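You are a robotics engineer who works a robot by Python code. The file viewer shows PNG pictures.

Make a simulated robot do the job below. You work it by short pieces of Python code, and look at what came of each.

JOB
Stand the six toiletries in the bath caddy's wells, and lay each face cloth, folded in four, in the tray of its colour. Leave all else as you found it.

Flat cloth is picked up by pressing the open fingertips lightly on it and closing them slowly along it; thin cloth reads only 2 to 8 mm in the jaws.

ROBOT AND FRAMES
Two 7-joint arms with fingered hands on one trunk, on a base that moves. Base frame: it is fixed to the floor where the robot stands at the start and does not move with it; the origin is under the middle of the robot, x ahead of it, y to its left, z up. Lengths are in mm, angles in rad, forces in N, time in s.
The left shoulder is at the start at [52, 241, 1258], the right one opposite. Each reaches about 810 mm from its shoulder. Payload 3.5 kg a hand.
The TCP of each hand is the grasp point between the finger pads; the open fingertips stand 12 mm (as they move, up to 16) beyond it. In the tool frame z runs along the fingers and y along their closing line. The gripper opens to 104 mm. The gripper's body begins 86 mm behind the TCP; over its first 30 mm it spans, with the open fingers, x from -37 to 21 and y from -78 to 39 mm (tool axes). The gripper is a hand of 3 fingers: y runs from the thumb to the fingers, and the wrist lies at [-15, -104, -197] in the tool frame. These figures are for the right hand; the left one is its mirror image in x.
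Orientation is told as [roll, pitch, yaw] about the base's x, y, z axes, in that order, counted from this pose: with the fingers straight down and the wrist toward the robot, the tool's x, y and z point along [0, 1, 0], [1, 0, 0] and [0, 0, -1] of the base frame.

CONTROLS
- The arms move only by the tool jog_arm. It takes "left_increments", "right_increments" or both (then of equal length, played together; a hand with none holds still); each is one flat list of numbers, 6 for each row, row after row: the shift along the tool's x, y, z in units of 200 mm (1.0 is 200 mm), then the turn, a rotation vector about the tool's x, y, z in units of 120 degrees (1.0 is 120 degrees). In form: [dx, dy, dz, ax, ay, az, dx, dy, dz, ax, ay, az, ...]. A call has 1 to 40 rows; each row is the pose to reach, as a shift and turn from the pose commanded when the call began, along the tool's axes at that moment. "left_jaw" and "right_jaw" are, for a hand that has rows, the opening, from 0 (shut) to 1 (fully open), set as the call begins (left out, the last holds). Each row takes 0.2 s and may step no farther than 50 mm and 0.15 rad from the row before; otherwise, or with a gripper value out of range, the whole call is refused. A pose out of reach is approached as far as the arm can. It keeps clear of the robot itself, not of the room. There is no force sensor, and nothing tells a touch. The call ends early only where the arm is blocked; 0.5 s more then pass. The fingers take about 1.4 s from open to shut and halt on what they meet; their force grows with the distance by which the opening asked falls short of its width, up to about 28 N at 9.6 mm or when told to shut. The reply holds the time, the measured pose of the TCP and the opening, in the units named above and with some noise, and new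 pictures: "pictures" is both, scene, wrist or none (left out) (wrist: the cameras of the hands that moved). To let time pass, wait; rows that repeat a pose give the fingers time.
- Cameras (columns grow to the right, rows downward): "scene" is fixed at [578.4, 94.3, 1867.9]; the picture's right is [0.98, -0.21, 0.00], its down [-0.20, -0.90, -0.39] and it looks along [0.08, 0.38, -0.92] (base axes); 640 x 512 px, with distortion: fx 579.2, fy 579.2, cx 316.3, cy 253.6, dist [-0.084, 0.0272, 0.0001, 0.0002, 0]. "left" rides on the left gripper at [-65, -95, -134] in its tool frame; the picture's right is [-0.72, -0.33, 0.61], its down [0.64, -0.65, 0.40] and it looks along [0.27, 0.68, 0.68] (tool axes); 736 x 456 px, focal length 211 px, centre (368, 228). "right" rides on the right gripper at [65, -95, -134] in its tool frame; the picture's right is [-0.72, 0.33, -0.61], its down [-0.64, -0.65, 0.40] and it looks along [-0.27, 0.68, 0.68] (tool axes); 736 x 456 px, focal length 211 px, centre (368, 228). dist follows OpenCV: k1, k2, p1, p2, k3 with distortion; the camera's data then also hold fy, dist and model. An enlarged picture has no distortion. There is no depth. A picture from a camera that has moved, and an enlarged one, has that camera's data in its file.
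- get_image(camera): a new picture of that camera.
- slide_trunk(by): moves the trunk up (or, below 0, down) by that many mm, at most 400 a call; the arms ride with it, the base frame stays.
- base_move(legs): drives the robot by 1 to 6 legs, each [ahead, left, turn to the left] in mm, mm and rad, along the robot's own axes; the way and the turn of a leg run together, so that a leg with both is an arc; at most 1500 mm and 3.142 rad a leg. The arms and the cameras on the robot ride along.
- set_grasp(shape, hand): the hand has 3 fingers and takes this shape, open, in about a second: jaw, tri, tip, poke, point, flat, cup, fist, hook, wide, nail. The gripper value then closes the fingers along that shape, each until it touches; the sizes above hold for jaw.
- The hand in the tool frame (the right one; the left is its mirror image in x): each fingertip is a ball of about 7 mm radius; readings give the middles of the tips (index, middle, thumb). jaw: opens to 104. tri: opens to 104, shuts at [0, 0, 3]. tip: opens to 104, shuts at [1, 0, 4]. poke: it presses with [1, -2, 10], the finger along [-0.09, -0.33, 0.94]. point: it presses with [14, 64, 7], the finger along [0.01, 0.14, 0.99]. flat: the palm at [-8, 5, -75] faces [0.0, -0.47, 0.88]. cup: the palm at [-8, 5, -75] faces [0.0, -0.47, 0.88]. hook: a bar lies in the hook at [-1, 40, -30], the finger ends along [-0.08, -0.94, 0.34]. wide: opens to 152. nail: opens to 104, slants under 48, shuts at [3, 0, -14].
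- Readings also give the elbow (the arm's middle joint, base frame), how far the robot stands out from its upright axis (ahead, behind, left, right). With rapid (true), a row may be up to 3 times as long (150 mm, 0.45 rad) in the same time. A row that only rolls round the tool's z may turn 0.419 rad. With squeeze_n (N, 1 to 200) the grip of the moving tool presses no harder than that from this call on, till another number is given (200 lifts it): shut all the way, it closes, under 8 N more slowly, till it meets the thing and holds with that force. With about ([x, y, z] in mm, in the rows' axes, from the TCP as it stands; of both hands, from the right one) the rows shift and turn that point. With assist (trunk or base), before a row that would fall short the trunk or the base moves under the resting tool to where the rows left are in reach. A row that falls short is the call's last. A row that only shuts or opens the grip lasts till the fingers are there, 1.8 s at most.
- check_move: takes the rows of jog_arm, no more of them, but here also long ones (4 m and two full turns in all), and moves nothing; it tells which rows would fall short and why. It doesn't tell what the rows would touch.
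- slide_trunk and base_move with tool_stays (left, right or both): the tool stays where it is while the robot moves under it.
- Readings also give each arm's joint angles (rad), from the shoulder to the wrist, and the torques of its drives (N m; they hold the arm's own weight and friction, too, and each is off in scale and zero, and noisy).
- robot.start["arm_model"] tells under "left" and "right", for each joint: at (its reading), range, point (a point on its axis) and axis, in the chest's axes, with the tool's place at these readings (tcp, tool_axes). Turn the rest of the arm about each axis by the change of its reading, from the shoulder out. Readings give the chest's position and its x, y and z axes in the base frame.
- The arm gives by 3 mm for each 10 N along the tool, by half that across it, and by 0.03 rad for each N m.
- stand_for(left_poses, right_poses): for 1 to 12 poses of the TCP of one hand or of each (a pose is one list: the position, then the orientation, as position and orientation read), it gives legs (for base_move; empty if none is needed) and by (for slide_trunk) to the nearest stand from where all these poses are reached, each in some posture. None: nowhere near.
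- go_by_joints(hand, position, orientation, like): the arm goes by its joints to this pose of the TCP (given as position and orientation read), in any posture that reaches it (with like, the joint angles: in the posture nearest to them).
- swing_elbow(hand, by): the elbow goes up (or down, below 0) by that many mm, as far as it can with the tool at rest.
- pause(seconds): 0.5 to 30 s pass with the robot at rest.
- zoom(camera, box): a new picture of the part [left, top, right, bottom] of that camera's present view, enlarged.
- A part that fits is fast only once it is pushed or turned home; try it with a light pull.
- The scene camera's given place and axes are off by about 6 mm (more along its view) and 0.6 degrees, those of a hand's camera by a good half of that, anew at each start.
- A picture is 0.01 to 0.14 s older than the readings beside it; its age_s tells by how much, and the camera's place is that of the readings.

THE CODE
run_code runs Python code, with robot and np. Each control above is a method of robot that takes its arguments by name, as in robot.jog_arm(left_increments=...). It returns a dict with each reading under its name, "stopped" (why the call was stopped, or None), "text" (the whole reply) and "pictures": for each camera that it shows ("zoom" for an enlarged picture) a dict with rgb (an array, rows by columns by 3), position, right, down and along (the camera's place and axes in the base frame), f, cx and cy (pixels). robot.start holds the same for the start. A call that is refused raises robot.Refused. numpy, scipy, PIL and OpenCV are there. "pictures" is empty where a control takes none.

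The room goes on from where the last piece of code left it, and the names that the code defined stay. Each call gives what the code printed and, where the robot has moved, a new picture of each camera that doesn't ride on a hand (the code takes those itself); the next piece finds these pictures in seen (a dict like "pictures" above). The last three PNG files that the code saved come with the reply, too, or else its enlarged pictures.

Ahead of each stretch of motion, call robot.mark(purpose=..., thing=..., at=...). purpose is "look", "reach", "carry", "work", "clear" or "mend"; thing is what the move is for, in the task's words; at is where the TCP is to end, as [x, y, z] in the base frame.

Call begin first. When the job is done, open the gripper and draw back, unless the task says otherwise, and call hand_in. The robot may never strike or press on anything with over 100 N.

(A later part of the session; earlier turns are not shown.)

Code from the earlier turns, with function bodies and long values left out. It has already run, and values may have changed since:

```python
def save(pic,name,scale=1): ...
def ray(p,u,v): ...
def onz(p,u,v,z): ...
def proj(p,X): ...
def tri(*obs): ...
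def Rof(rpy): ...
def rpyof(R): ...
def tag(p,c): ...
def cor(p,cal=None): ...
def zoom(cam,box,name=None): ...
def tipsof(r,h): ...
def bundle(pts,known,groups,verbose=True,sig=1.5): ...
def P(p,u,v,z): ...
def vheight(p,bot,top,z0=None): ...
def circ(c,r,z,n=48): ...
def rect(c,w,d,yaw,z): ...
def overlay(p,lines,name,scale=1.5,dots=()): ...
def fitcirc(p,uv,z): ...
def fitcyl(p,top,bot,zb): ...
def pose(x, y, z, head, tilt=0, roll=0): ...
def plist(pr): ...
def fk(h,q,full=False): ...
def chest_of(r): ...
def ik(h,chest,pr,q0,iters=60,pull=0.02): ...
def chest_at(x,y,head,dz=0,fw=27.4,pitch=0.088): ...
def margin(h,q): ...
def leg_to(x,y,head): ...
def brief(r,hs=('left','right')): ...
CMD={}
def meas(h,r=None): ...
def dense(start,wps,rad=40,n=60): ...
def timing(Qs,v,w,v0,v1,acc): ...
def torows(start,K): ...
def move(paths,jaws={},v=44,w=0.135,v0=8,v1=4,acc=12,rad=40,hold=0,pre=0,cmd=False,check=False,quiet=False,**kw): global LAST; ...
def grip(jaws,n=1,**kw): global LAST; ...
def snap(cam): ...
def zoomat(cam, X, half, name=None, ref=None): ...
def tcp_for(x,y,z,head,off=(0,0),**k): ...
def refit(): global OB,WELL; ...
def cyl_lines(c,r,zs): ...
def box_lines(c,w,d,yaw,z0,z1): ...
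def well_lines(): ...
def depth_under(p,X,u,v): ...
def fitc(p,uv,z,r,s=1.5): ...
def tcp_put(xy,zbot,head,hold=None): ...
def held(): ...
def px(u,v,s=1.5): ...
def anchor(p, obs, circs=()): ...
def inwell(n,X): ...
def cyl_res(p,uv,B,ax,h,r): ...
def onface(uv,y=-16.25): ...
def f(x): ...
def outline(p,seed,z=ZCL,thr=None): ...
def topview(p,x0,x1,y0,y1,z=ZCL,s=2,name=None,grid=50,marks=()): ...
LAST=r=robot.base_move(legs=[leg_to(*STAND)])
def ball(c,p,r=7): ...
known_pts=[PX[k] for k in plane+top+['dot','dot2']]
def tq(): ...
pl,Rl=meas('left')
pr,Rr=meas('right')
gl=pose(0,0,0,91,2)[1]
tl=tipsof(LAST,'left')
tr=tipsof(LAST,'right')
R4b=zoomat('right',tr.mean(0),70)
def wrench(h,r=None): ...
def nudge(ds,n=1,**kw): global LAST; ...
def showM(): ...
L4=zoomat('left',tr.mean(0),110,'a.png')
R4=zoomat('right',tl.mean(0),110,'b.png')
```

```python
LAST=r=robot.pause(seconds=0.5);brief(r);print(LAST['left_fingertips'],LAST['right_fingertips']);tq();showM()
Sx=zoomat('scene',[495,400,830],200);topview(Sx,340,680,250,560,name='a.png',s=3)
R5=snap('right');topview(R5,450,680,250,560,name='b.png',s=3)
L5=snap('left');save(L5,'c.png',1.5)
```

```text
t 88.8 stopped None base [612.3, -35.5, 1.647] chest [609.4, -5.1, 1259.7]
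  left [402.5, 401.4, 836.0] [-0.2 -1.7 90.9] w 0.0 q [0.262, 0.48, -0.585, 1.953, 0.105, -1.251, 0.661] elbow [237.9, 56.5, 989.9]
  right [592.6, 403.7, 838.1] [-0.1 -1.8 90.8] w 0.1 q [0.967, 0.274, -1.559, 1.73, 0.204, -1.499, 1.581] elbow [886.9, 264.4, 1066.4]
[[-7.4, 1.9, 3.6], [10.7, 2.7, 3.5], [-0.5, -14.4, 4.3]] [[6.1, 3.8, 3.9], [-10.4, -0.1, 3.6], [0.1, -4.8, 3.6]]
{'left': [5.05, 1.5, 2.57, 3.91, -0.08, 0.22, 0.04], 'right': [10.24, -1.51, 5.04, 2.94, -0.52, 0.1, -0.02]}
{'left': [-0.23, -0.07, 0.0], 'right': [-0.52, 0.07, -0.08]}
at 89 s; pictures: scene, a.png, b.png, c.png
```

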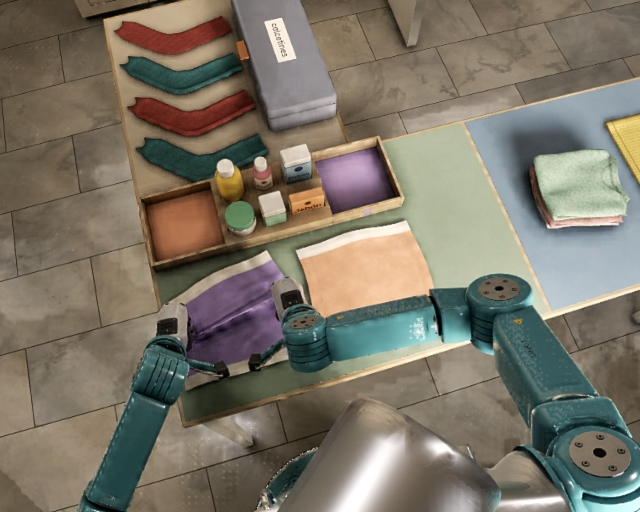

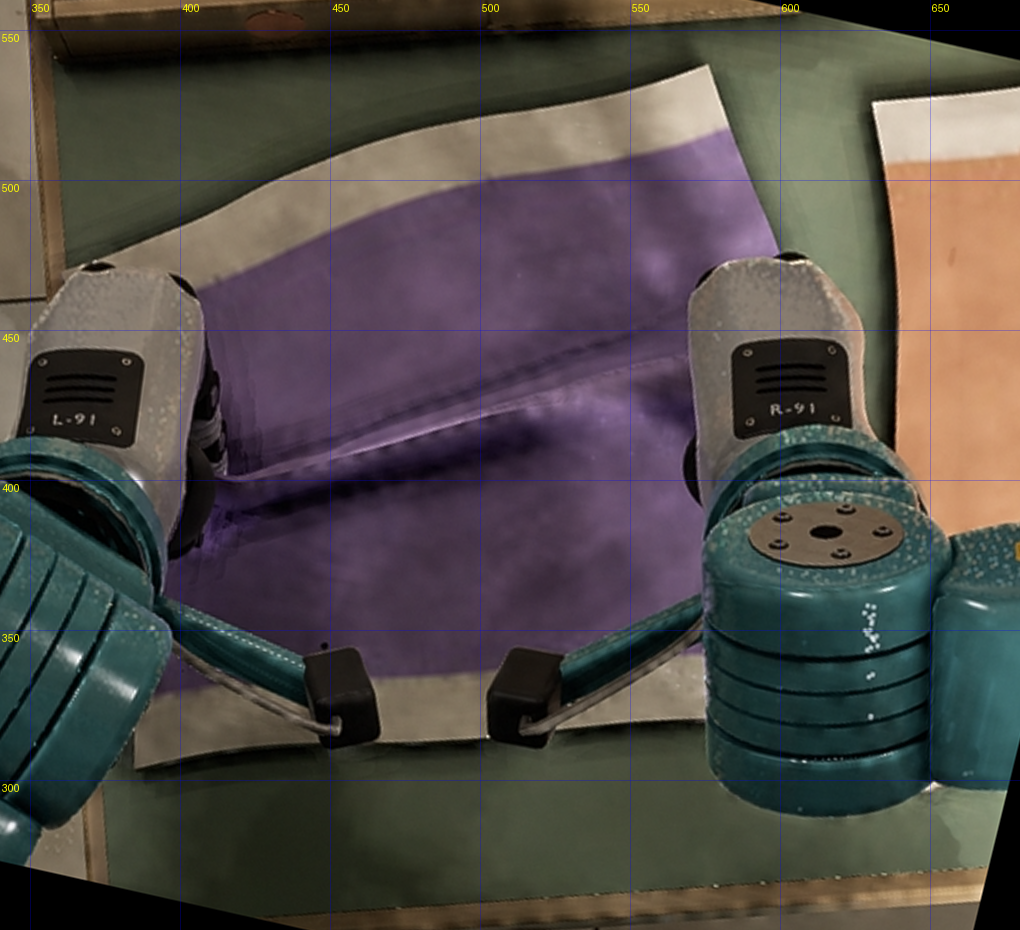

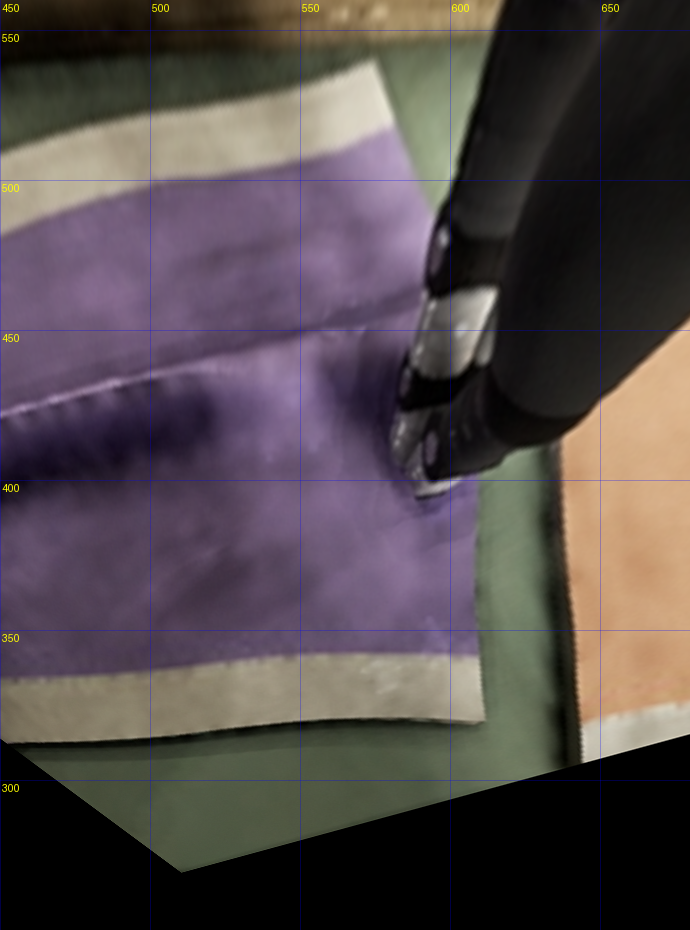

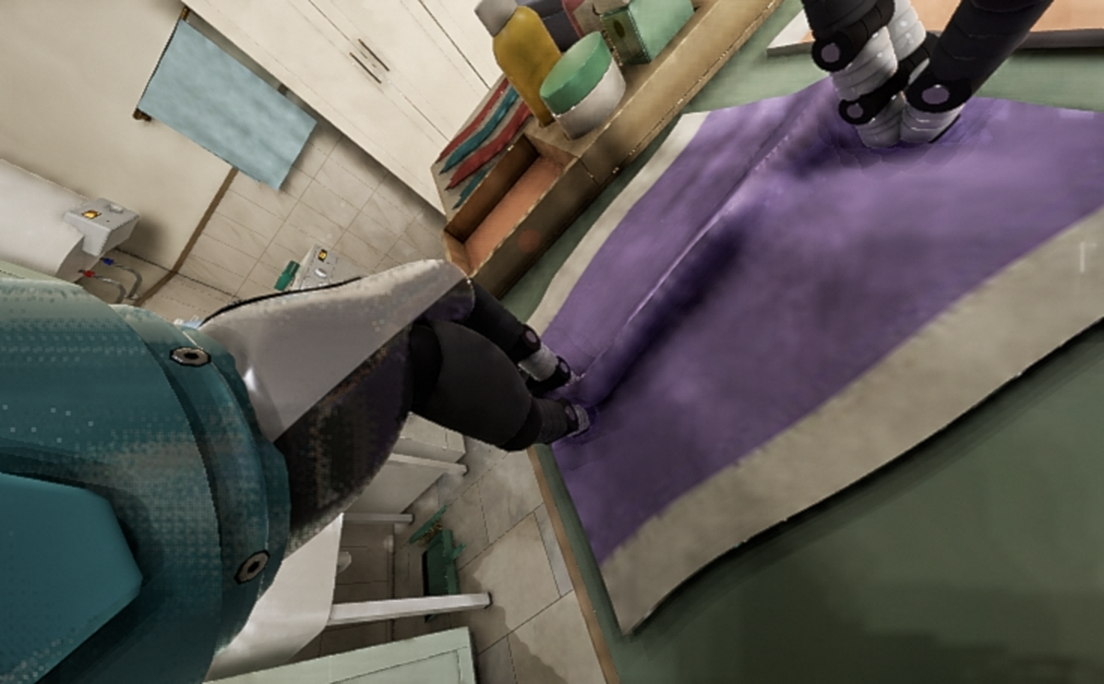

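```python
robot.mark(purpose='mend',thing='purple face cloth (right pinch)',at=[585,427,835.5])
pr,Rr=meas('right');CMD['right']=(pr.copy(),Rr)
move({'right':[(pr+[0,0,14],Rr)]},v=14,v0=10,v1=10,cmd=True,quiet=True)
g=pose(585.5,426.6,838.1-2.6,99,0.8)
move({'right':[pose(590,412,864,94,1.5),(g[0]+[0,0,22],g[1]),g]},jaws={'right':56},v=11,v0=6,v1=2.5,acc=3,rad=8,cmd=True)
tq();showM();print(LAST['right_fingertips']);tr=tipsof(LAST,'right');print(tr)
L4=zoomat('left',tr.mean(0),100,'a.png')
R5=snap('right');topview(R5,450,680,250,560,name='b.png',s=3,marks=tr)
```

```text
["right joints allow a turn about the tool's z of: [2.094, -1.222]"]
t 92.0 stopped None base [612.3, -35.5, 1.647] chest [609.2, -6.0, 1260.2]
  right [586.4, 426.9, 834.0] [-0.1 -1.2 99.4] w 53.6 q [1.011, 0.288, -1.559, 1.651, 0.271, -1.319, 1.431] elbow [886.6, 270.0, 1079.1]
["right joints allow a turn about the tool's z of: [1.745, -1.047]"]
{'left': [5.02, 1.46, 2.41, 4.1, -0.07, 0.22, 0.05], 'right': [9.94, -1.25, 4.9, 2.33, -0.37, 0.23, -0.03]}
{'left': [-0.23, -0.08, -0.0], 'right': [-0.4, 0.12, -0.13]}
[[6.2, 35.2, 3.3], [-11.1, 35.0, 3.6], [0.0, -35.1, 3.7]]
[[574.5 460.7 831.4]
 [591.6 463.3 831.2]
 [592.1 392.4 829.6]]
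at 92 s; pictures: scene, a.png, b.png
```

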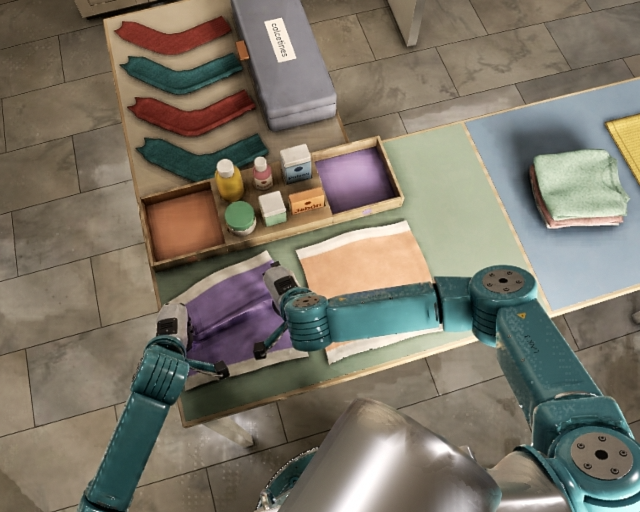

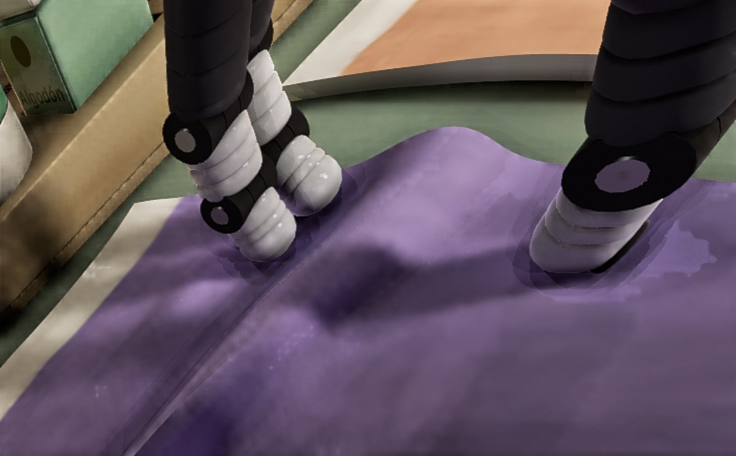

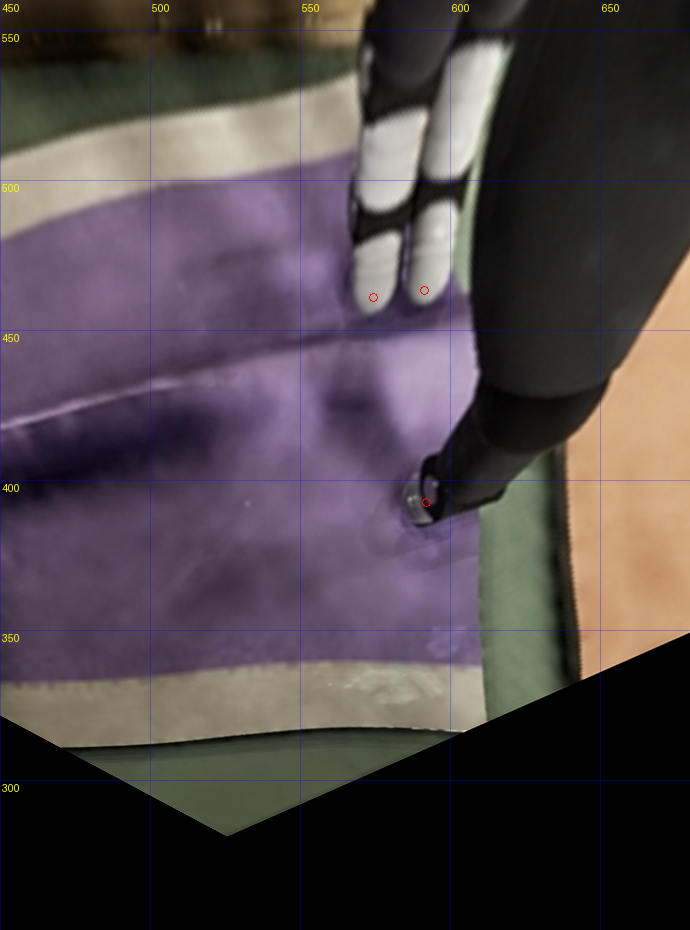

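```python
robot.mark(purpose='work',thing='purple face cloth (first fold)',at=[588,355,862])
def pinch(ds,n=12,sq=7):
    global LAST
    args={}
    for h,dz in ds.items():
        dt=meas(h)[1].T@np.array([0,0,dz],float)/200
        args[h+'_increments']=[float(x) for k in range(n) for x in list(dt)+[0,0,0]];args[h+'_jaw']=0.
    LAST=r=robot.jog_arm(**args,squeeze_n=sq);brief(r,list(ds))
    for h in ds: print('  tips',r[h+'_fingertips'])
pinch({'right':-1.2});tq();showM()
L4=zoomat('left',tr.mean(0),100,'a.png')
R5=snap('right');topview(R5,450,680,250,560,name='b.png',s=3)
Sx=zoomat('scene',[495,400,830],200);topview(Sx,340,680,250,560,name='c.png',s=3)
```

```text
t 94.7 stopped None base [612.3, -35.5, 1.647] chest [609.1, -6.5, 1260.2]
  right [584.9, 426.3, 834.7] [ 0.  -1.1 99.4] w 0.0 q [1.009, 0.286, -1.557, 1.649, 0.271, -1.319, 1.431] elbow [888.5, 270.6, 1078.2]
  tips [[5.8, 3.1, 4.4], [-11.8, 3.0, 4.1], [-1.0, -13.8, 3.7]]
{'left': [5.1, 1.15, 2.45, 3.86, -0.08, 0.28, 0.06], 'right': [8.96, -0.63, 3.88, 1.72, -0.28, -0.09, -0.08]}
{'left': [-0.29, -0.11, 0.01], 'right': [-0.25, -0.15, 0.01]}
at 95 s; pictures: scene, a.png, b.png, c.png
```

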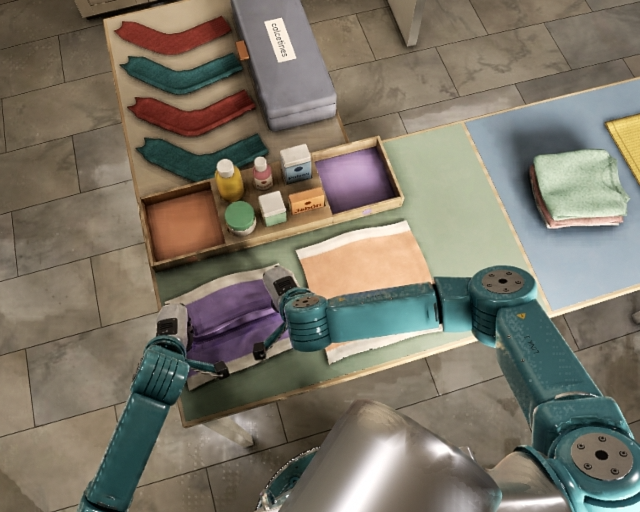

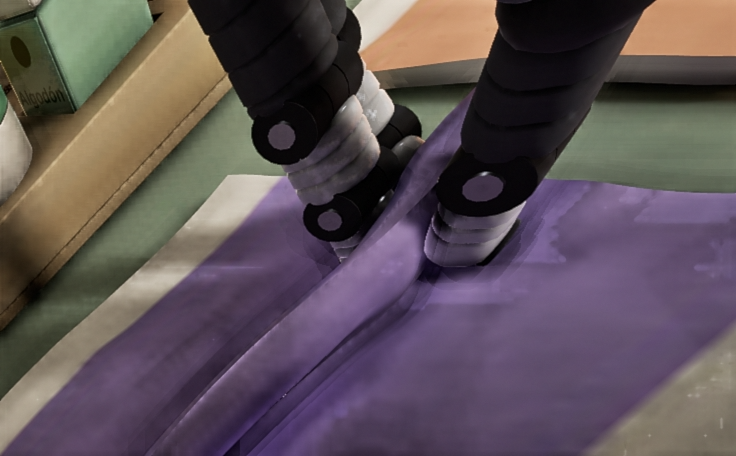

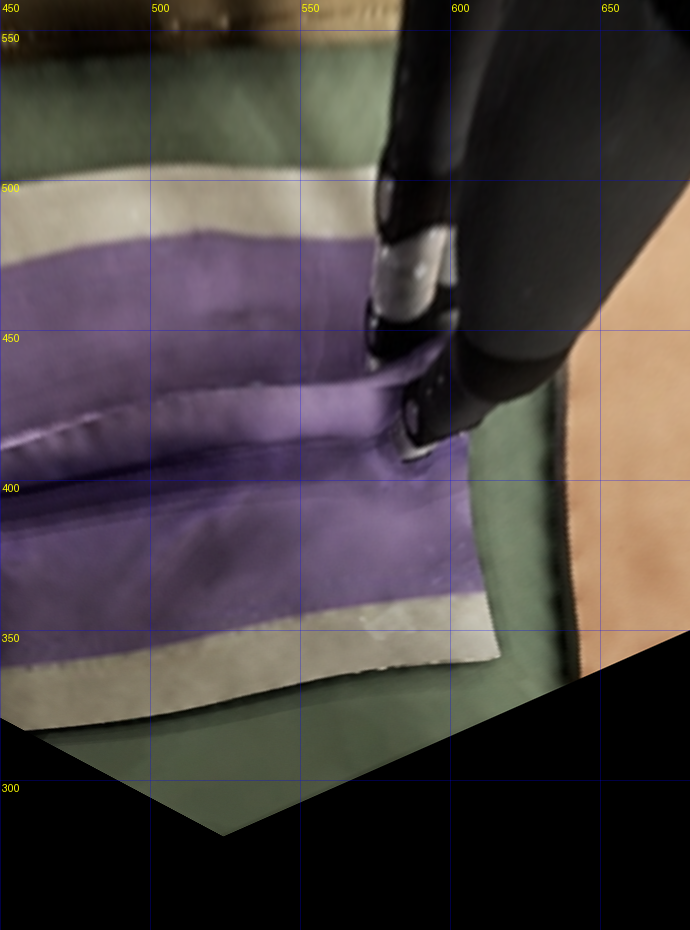

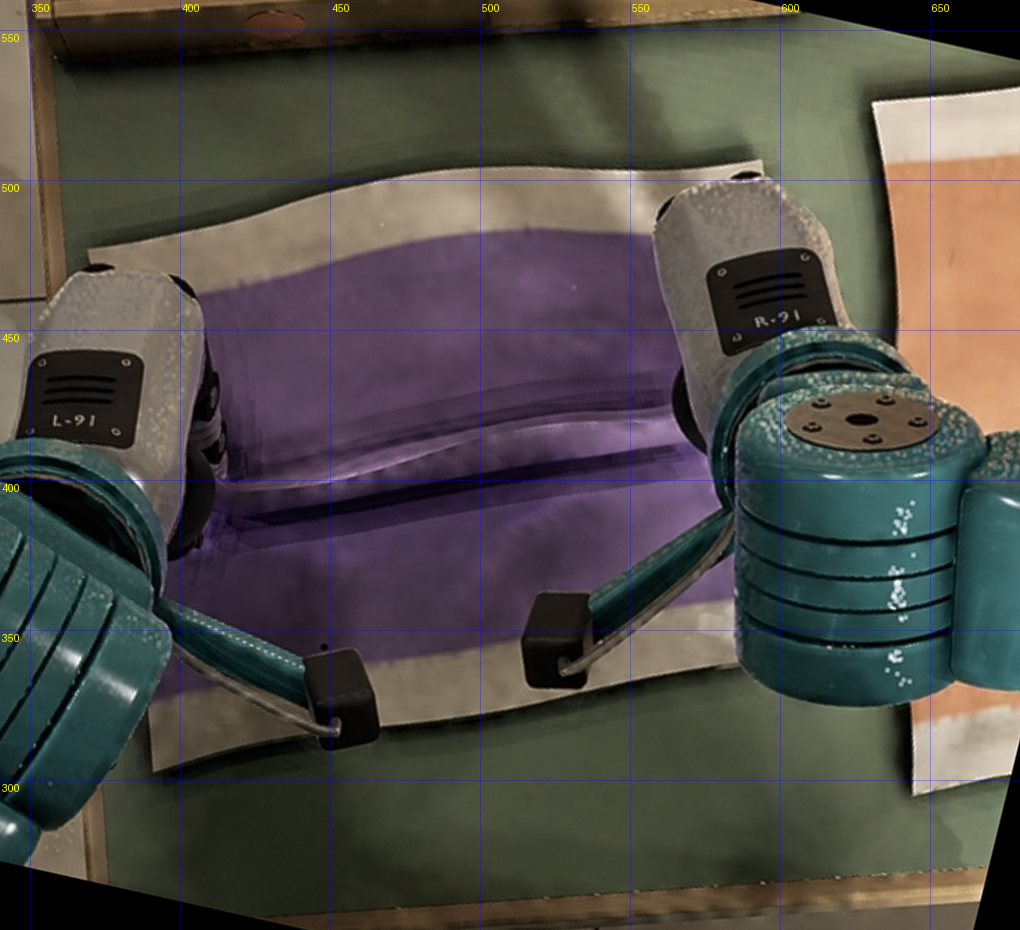

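```python
def pair(cx,cy,z,yaw,half,tilt,toe=0):
    u=np.array([np.cos(np.radians(yaw)),np.sin(np.radians(yaw))])
    return pose(cx-half*u[0],cy-half*u[1],z,90+yaw-toe,tilt),pose(cx+half*u[0],cy+half*u[1],z,90+yaw+toe,tilt)
def pairs(ws): return {'left':[w[0] for w in ws],'right':[w[1] for w in ws]}
pl,Rl=meas('left');pr,Rr=meas('right');half=np.linalg.norm((pr-pl)[:2])/2+0.5;print(half)
mid=((pl+[1,6,35],Rl),(pr+[1,4,35],Rr))
paths=pairs([mid,pair(503,480,940,4,half,5,1)])
r=move(paths,check=True,rad=30,v=24,acc=6)
if 'every row is in reach' in r['text']:
    move(paths,jaws={'left':0,'right':0},rad=30,v=24,v0=5,acc=6,squeeze_n=12)
    print(LAST['left_fingertips'],LAST['right_fingertips'])
    L5=snap('left');R5=snap('right');save(L5,'a.png',1.5);save(R5,'b.png',1.5)
    Sx=zoomat('scene',[500,470,870],190,'c.png')
```

```text
92.61581026077988
8 rows: every row is in reach
left fingertips at the last pose, as now bent (base frame): [[419.0, 476.0, 935.0], [400.0, 476.0, 935.0], [412.0, 459.0, 933.0]]
right fingertips at the last pose, as now bent (base frame): [[589.0, 491.0, 934.0], [607.0, 492.0, 934.0], [598.0, 474.0, 932.0]]
t 97.0 stopped None base [612.3, -35.5, 1.647] chest [609.0, -5.9, 1258.9]
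  left [411.6, 472.3, 938.5] [-0.1 -5.1 92.8] w 0.0 q [0.548, 0.375, -0.548, 1.923, 0.176, -1.48, 0.604] elbow [260.8, 136.2, 1014.0]
  right [596.3, 487.0, 937.5] [-0.2 -4.8 95.1] w 0.0 q [1.19, 0.311, -1.438, 1.7, 0.412, -1.447, 1.368] elbow [893.1, 299.6, 1125.8]
["left joints allow a turn about the tool's z of: [3.491, -1.222]", "right joints allow a turn about the tool's z of: [1.745, -2.443]"]
[[-9.2, 1.1, 3.8], [10.8, 2.8, 4.3], [0.1, -12.8, 3.4]] [[7.5, 1.4, 3.6], [-11.1, 2.5, 3.8], [0.0, -12.8, 3.6]]
at 99 s; pictures: scene, a.png, b.png, c.png
```

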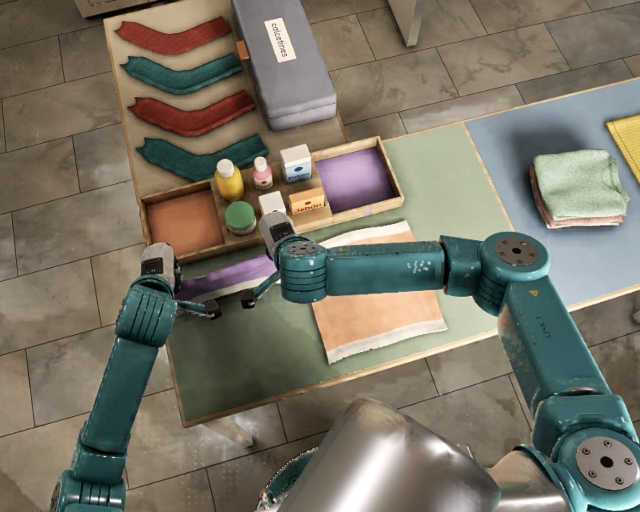

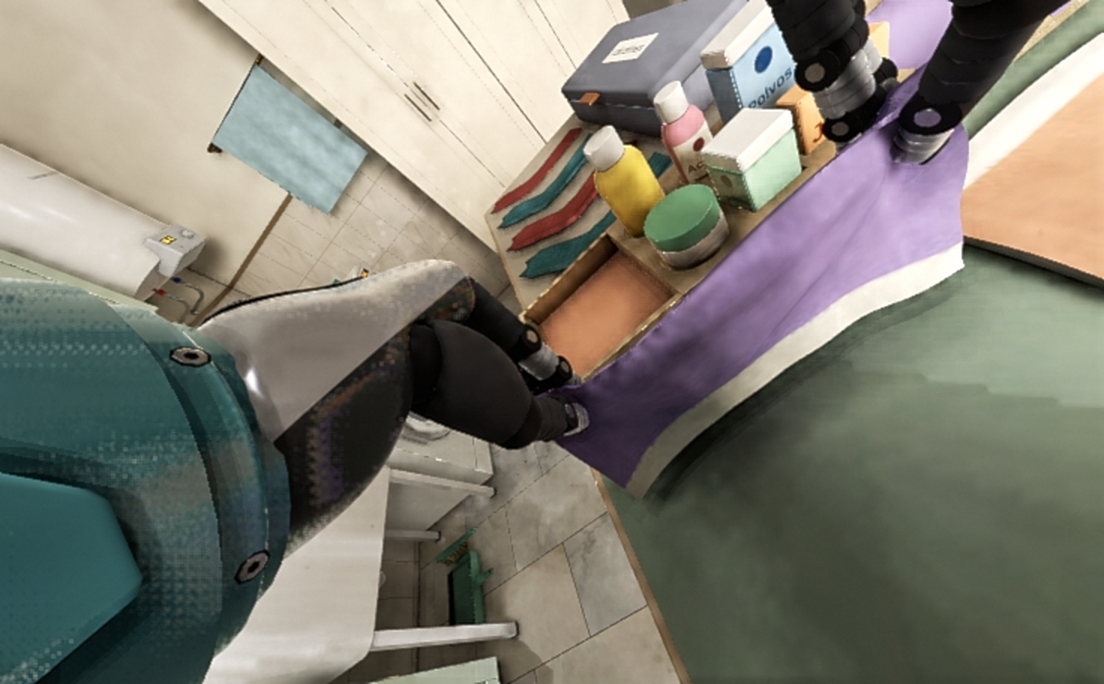

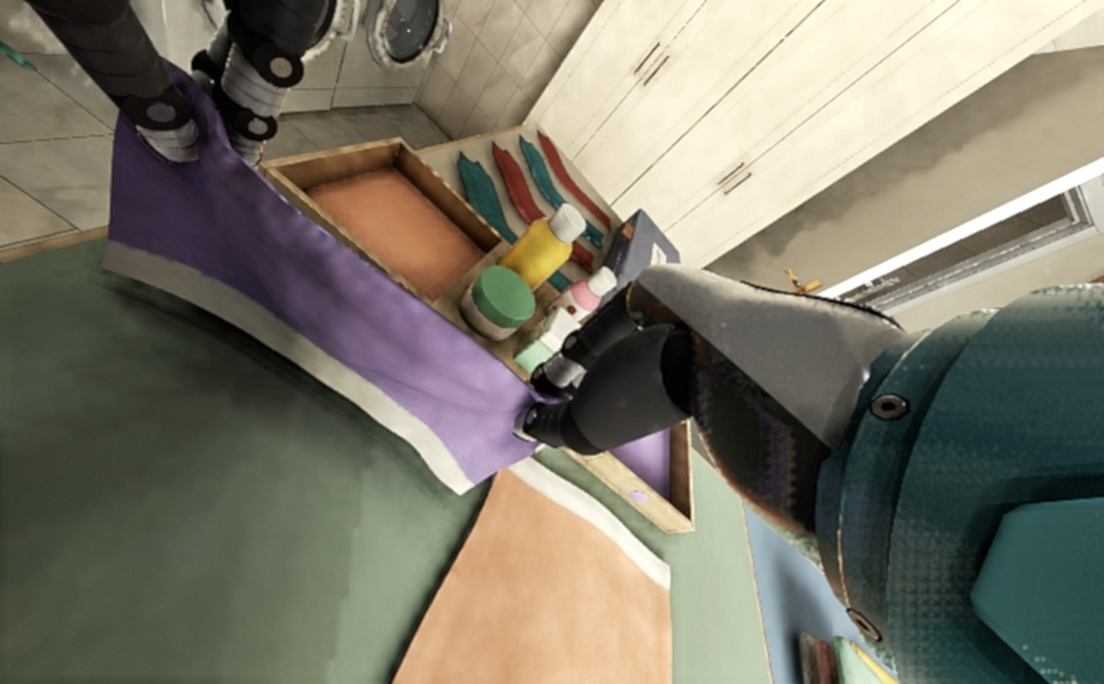

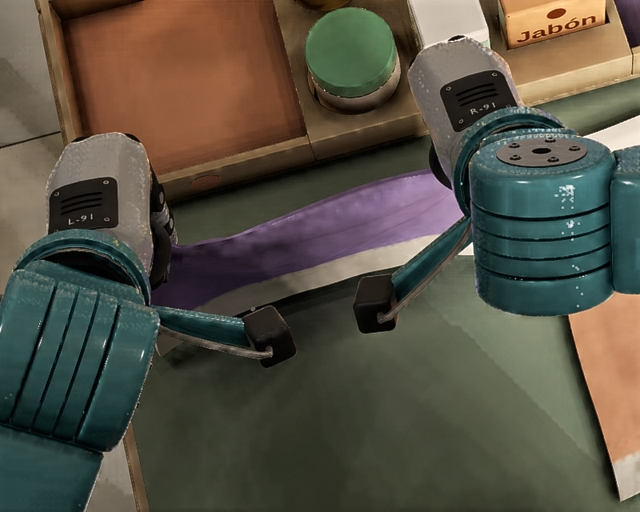

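```python
print(tri((cor(L5),*px(640,498)),(cor(R5),*px(103,268))))
print(tri((cor(L5),*px(963,266)),(cor(R5),*px(461,494))))
a=zoom('left',[400,130,680,350],'a.png');b=zoom('right',[40,140,380,350],'b.png')
```

```text
(array([406.3, 433.2, 866.6]), [1.377694746233714, 1.3776947462336555])
(array([608.5, 458.1, 852.6]), [0.7644622508378227, 0.7644622508376494])
at 99 s; pictures: a.png, b.png
```

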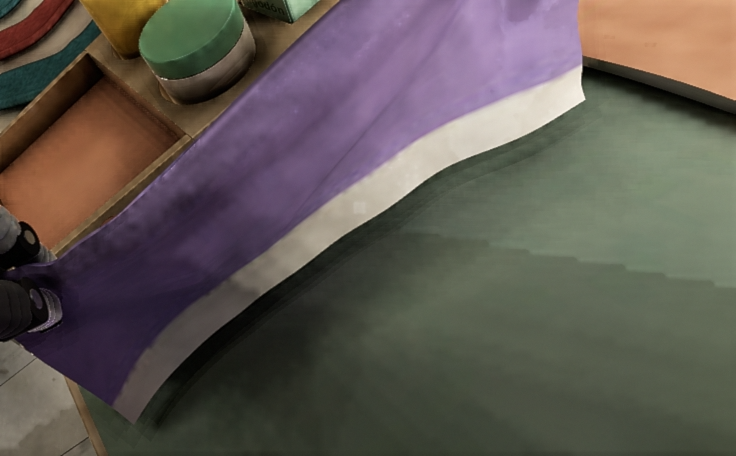

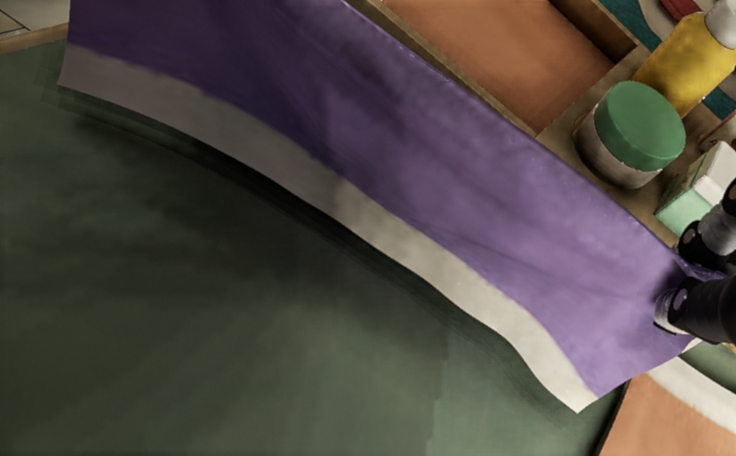

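```python
half=92.8
paths=pairs([pair(504,462,926,4,half,6,1),pair(507.5,408,900,4,half,10,1)])
r=move(pairs([pair(504,462,926,4,half,6,1),pair(507.5,408,900,4,half,10,1),pair(511.5,350,856,4,half,20,1)]),check=True,rad=30,v=18,acc=6)
move(paths,rad=30,v=16,v0=5,v1=5,acc=5)
L5=snap('left');R5=snap('right');save(L5,'a.png',1.5);save(R5,'b.png',1.5)
Sx=zoomat('scene',[500,450,850],190,'c.png')
```

```text
10 rows: every row is in reach
left fingertips at the last pose, as now bent (base frame): [[427.0, 348.0, 852.0], [407.0, 348.0, 852.0], [419.0, 334.0, 847.0]]
right fingertips at the last pose, as now bent (base frame): [[594.0, 359.0, 853.0], [612.0, 362.0, 853.0], [603.0, 346.0, 848.0]]
t 100.4 stopped None base [612.3, -35.5, 1.647] chest [609.1, -5.8, 1259.0]
  left [416.7, 401.3, 901.4] [  0.1 -10.   93.3] w 0.0 q [0.262, 0.471, -0.599, 2.157, -0.033, -1.368, 0.737] elbow [240.5, 59.1, 989.2]
  right [599.6, 415.3, 901.3] [  0.2 -10.   94.8] w 0.0 q [1.052, 0.349, -1.566, 1.929, 0.145, -1.571, 1.564] elbow [903.8, 279.3, 1090.0]
["left joints allow a turn about the tool's z of: [4.363, -1.222]", "right joints allow a turn about the tool's z of: [0.698, -1.396]"]
at 101 s; pictures: scene, a.png, b.png, c.png
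```

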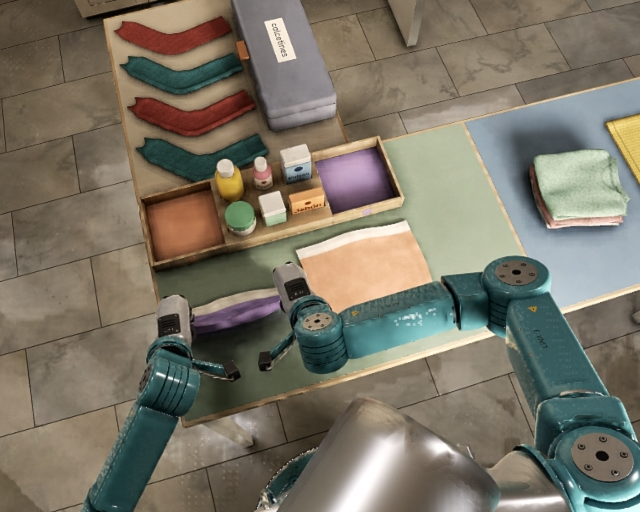

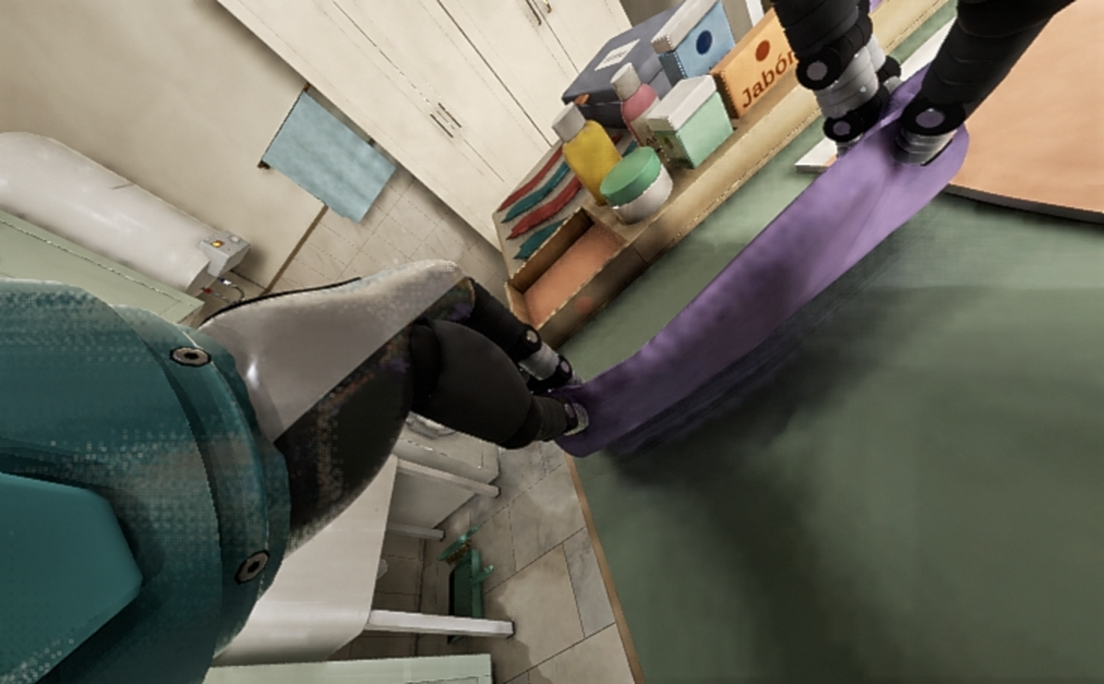

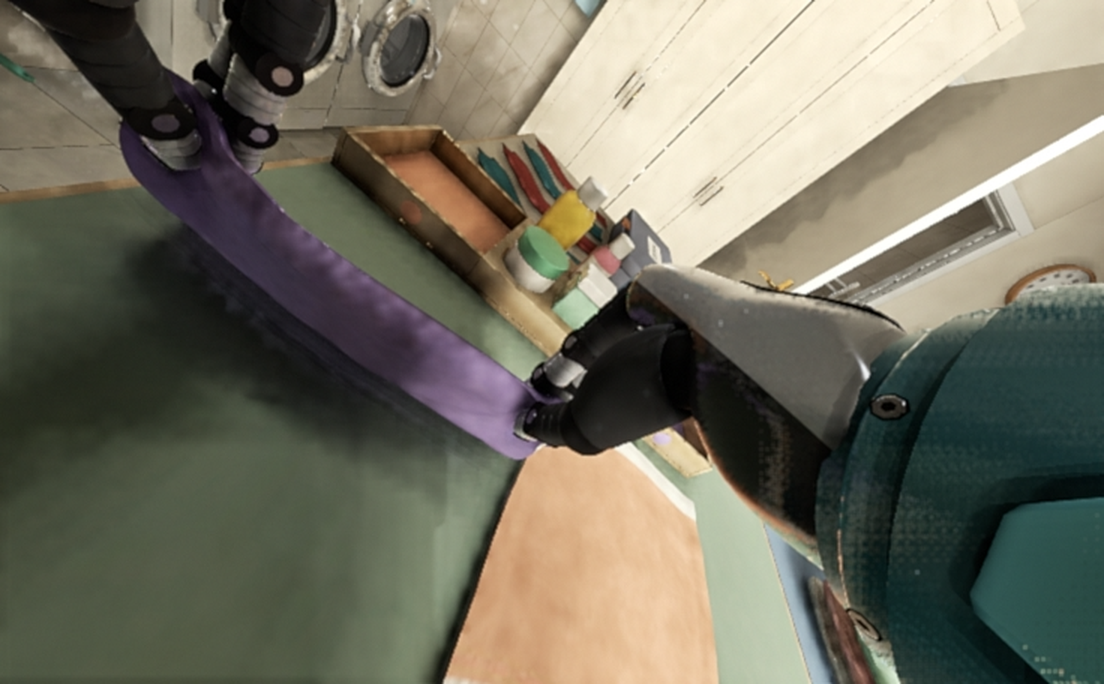

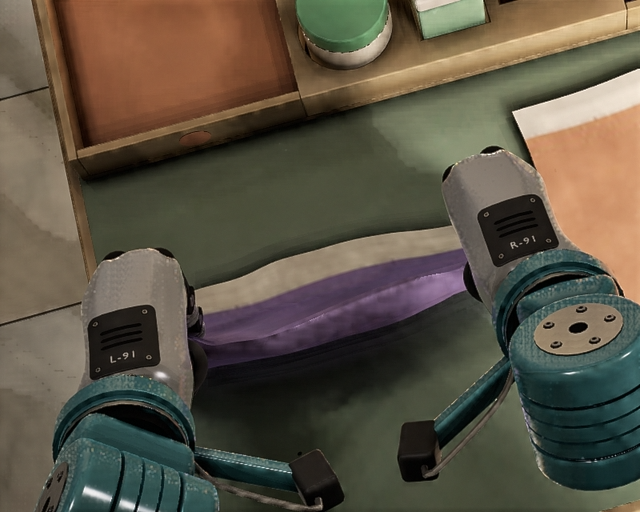

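```python
move(pairs([pair(510.5,364,855,4,half,20,1)]),v=16,v0=6,v1=4,acc=5,cmd=True)
robot.mark(purpose='clear',thing='purple face cloth',at=[603,330,920])
grip({'left':60,'right':60},squeeze_n=200)
L5=snap('left');R5=snap('right');save(L5,'a.png',1.5);save(R5,'b.png',1.5)
Sx=zoomat('scene',[500,400,830],190);topview(Sx,340,680,250,560,z=834,name='c.png',s=3)
```

```text
t 102.7 stopped None base [612.3, -35.5, 1.647] chest [609.0, -5.8, 1258.6]
  left [417.4, 359.9, 855.0] [  0.4 -20.1  93.3] w 0.0 q [-0.03, 0.511, -0.637, 2.168, -0.419, -1.056, 0.92] elbow [232.6, -23.1, 986.7]
  right [601.2, 370.1, 854.4] [  0.1 -19.8  94.8] w 0.0 q [0.915, 0.328, -1.759, 1.937, -0.227, -1.637, 1.731] elbow [902.9, 247.4, 1053.8]
["left joints allow a turn about the tool's z of: [5.411, -0.873]", "right joints allow a turn about the tool's z of: [1.047, -1.92]"]
t 103.9 stopped None base [612.3, -35.5, 1.647] chest [609.0, -5.8, 1258.6]
  left [417.3, 359.7, 855.0] [  0.4 -20.1  93.3] w 58.7 q [-0.03, 0.511, -0.637, 2.168, -0.419, -1.056, 0.92] elbow [232.6, -23.1, 986.7]
  right [601.3, 370.2, 854.4] [  0.  -19.8  94.9] w 57.6 q [0.915, 0.328, -1.759, 1.937, -0.229, -1.635, 1.731] elbow [902.9, 247.4, 1053.8]
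  tips [[-6.0, 36.6, 4.1], [10.7, 36.7, 3.4], [-0.3, -38.7, 3.2]]
  tips [[6.2, 36.5, 4.7], [-11.1, 36.8, 4.2], [-0.3, -37.6, 3.0]]
at 104 s; pictures: scene, a.png, b.png, c.png
```

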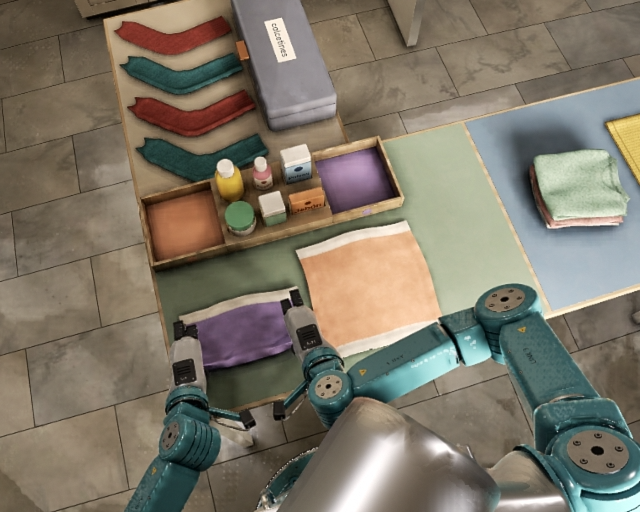

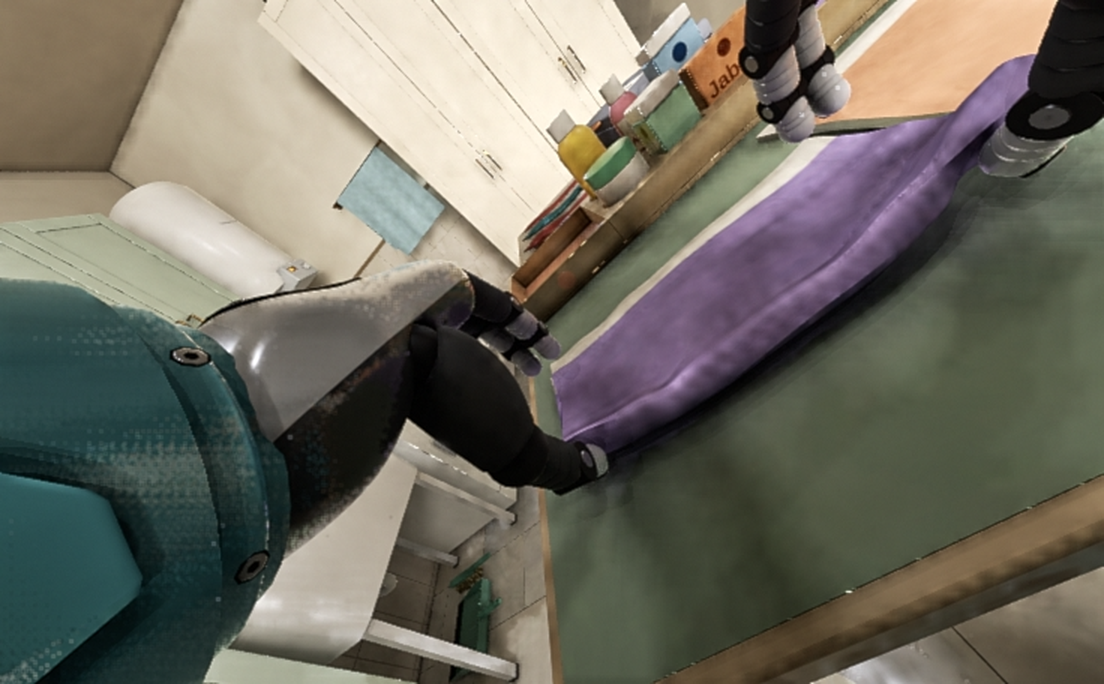

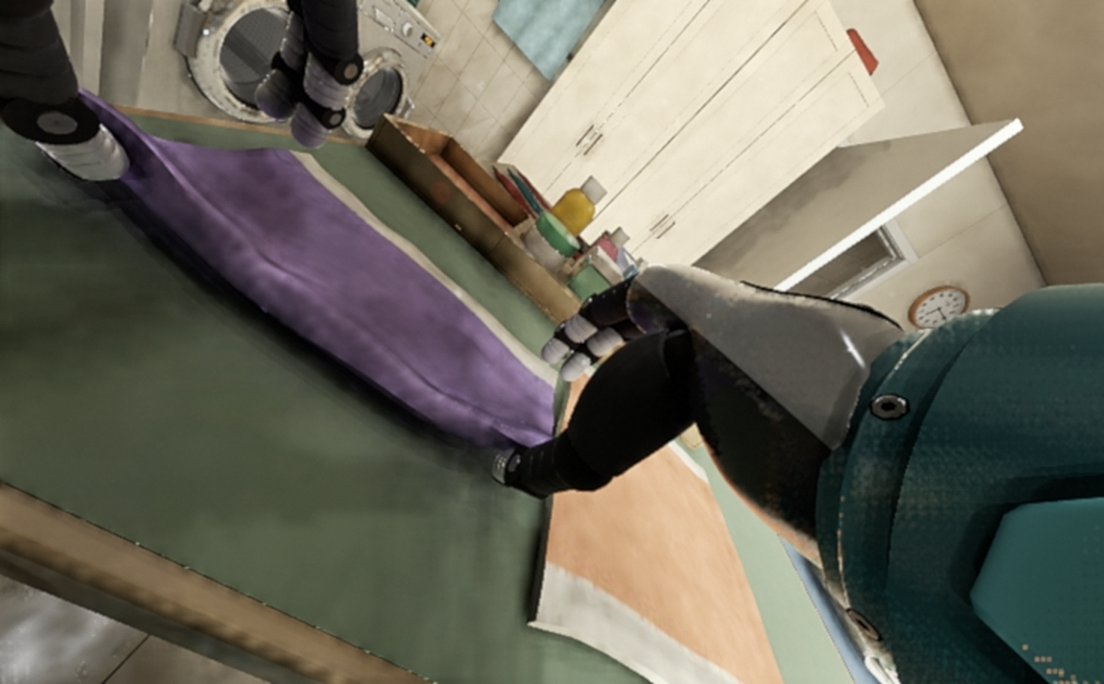

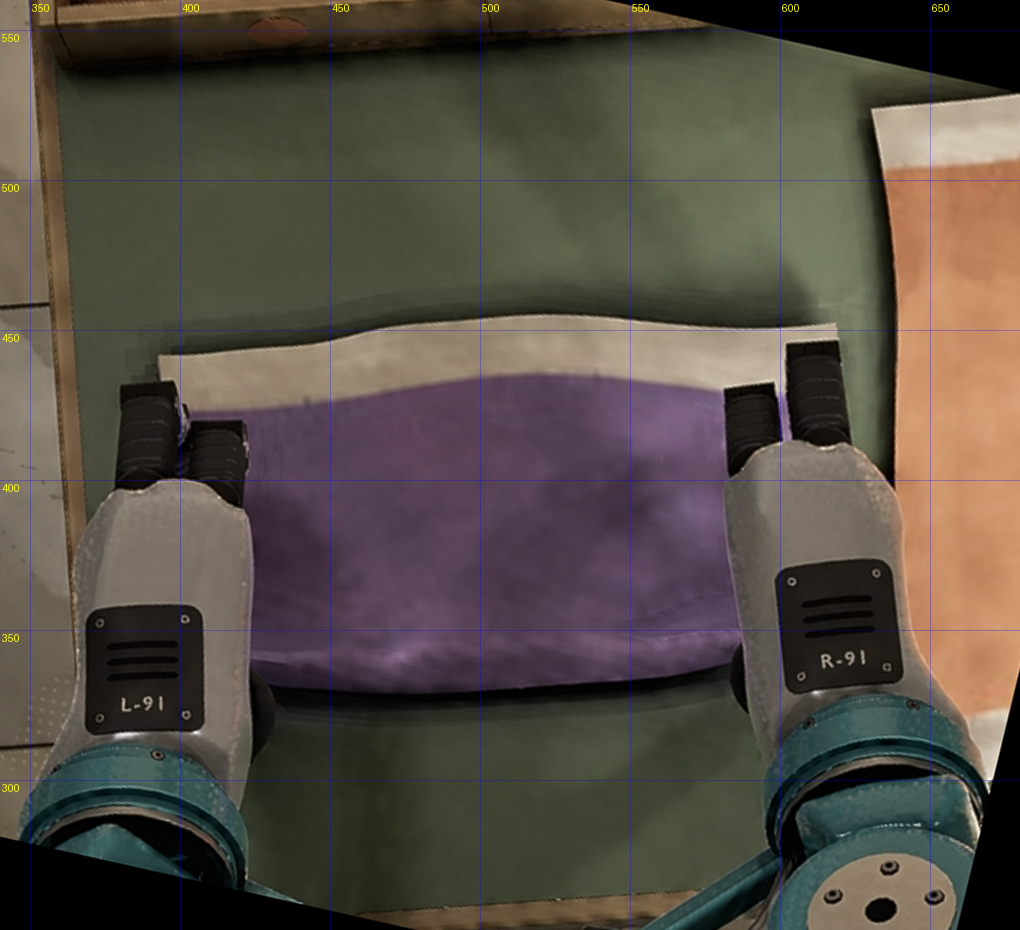

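```python
pl,Rl=meas('left');pr,Rr=meas('right')
paths={'left':[(pl+[0,-22,2],Rl),(pl+[-8,-18,50],pose(0,0,0,93,14)[1]),pose(320,385,940,90,5)],
       'right':[(pr+[0,-22,2],Rr),(pr+[-8,-15,50],pose(0,0,0,104,13)[1]),pose(508,392,885,183,0.8)]}
r=move(paths,rad=[10,25],check=True)
if 'every row is in reach' in r['text']:
    robot.mark(purpose='reach',thing='purple face cloth (second fold)',at=[508,392,837])
    move(paths,rad=[10,25],v0=6,acc=8)
    L5=snap('left');R5=snap('right');save(L5,'a.png',1.5);save(R5,'b.png',1.5)
    Sx=zoomat('scene',[500,400,830],190);topview(Sx,340,680,250,560,z=834,name='c.png',s=3)
```

```text
15 rows: every row is in reach
left fingertips at the last pose, as now bent (base frame): [[326.0, 421.0, 939.0], [309.0, 421.0, 939.0], [320.0, 346.0, 933.0]]
right fingertips at the last pose, as now bent (base frame): [[472.0, 385.0, 882.0], [471.0, 402.0, 883.0], [546.0, 395.0, 882.0]]
t 107.8 stopped None base [612.3, -35.5, 1.647] chest [609.0, -5.9, 1258.6]
  left [320.1, 384.2, 937.4] [ 0.1 -5.  89.6] w 58.8 q [0.241, 0.799, -0.354, 2.244, 0.433, -1.333, 0.639] elbow [155.8, 41.6, 1047.6]
  right [510.9, 392.8, 886.1] [  -0.3   -0.8 -177. ] w 57.6 q [1.546, 0.169, -2.016, 1.415, 1.869, -0.476, -0.524] elbow [850.9, 328.5, 1211.8]
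["left joints allow a turn about the tool's z of: [3.84, -1.396]", "right joints allow a turn about the tool's z of: [0.0, -1.047]"]
at 108 s; pictures: scene, a.png, b.png, c.png
```

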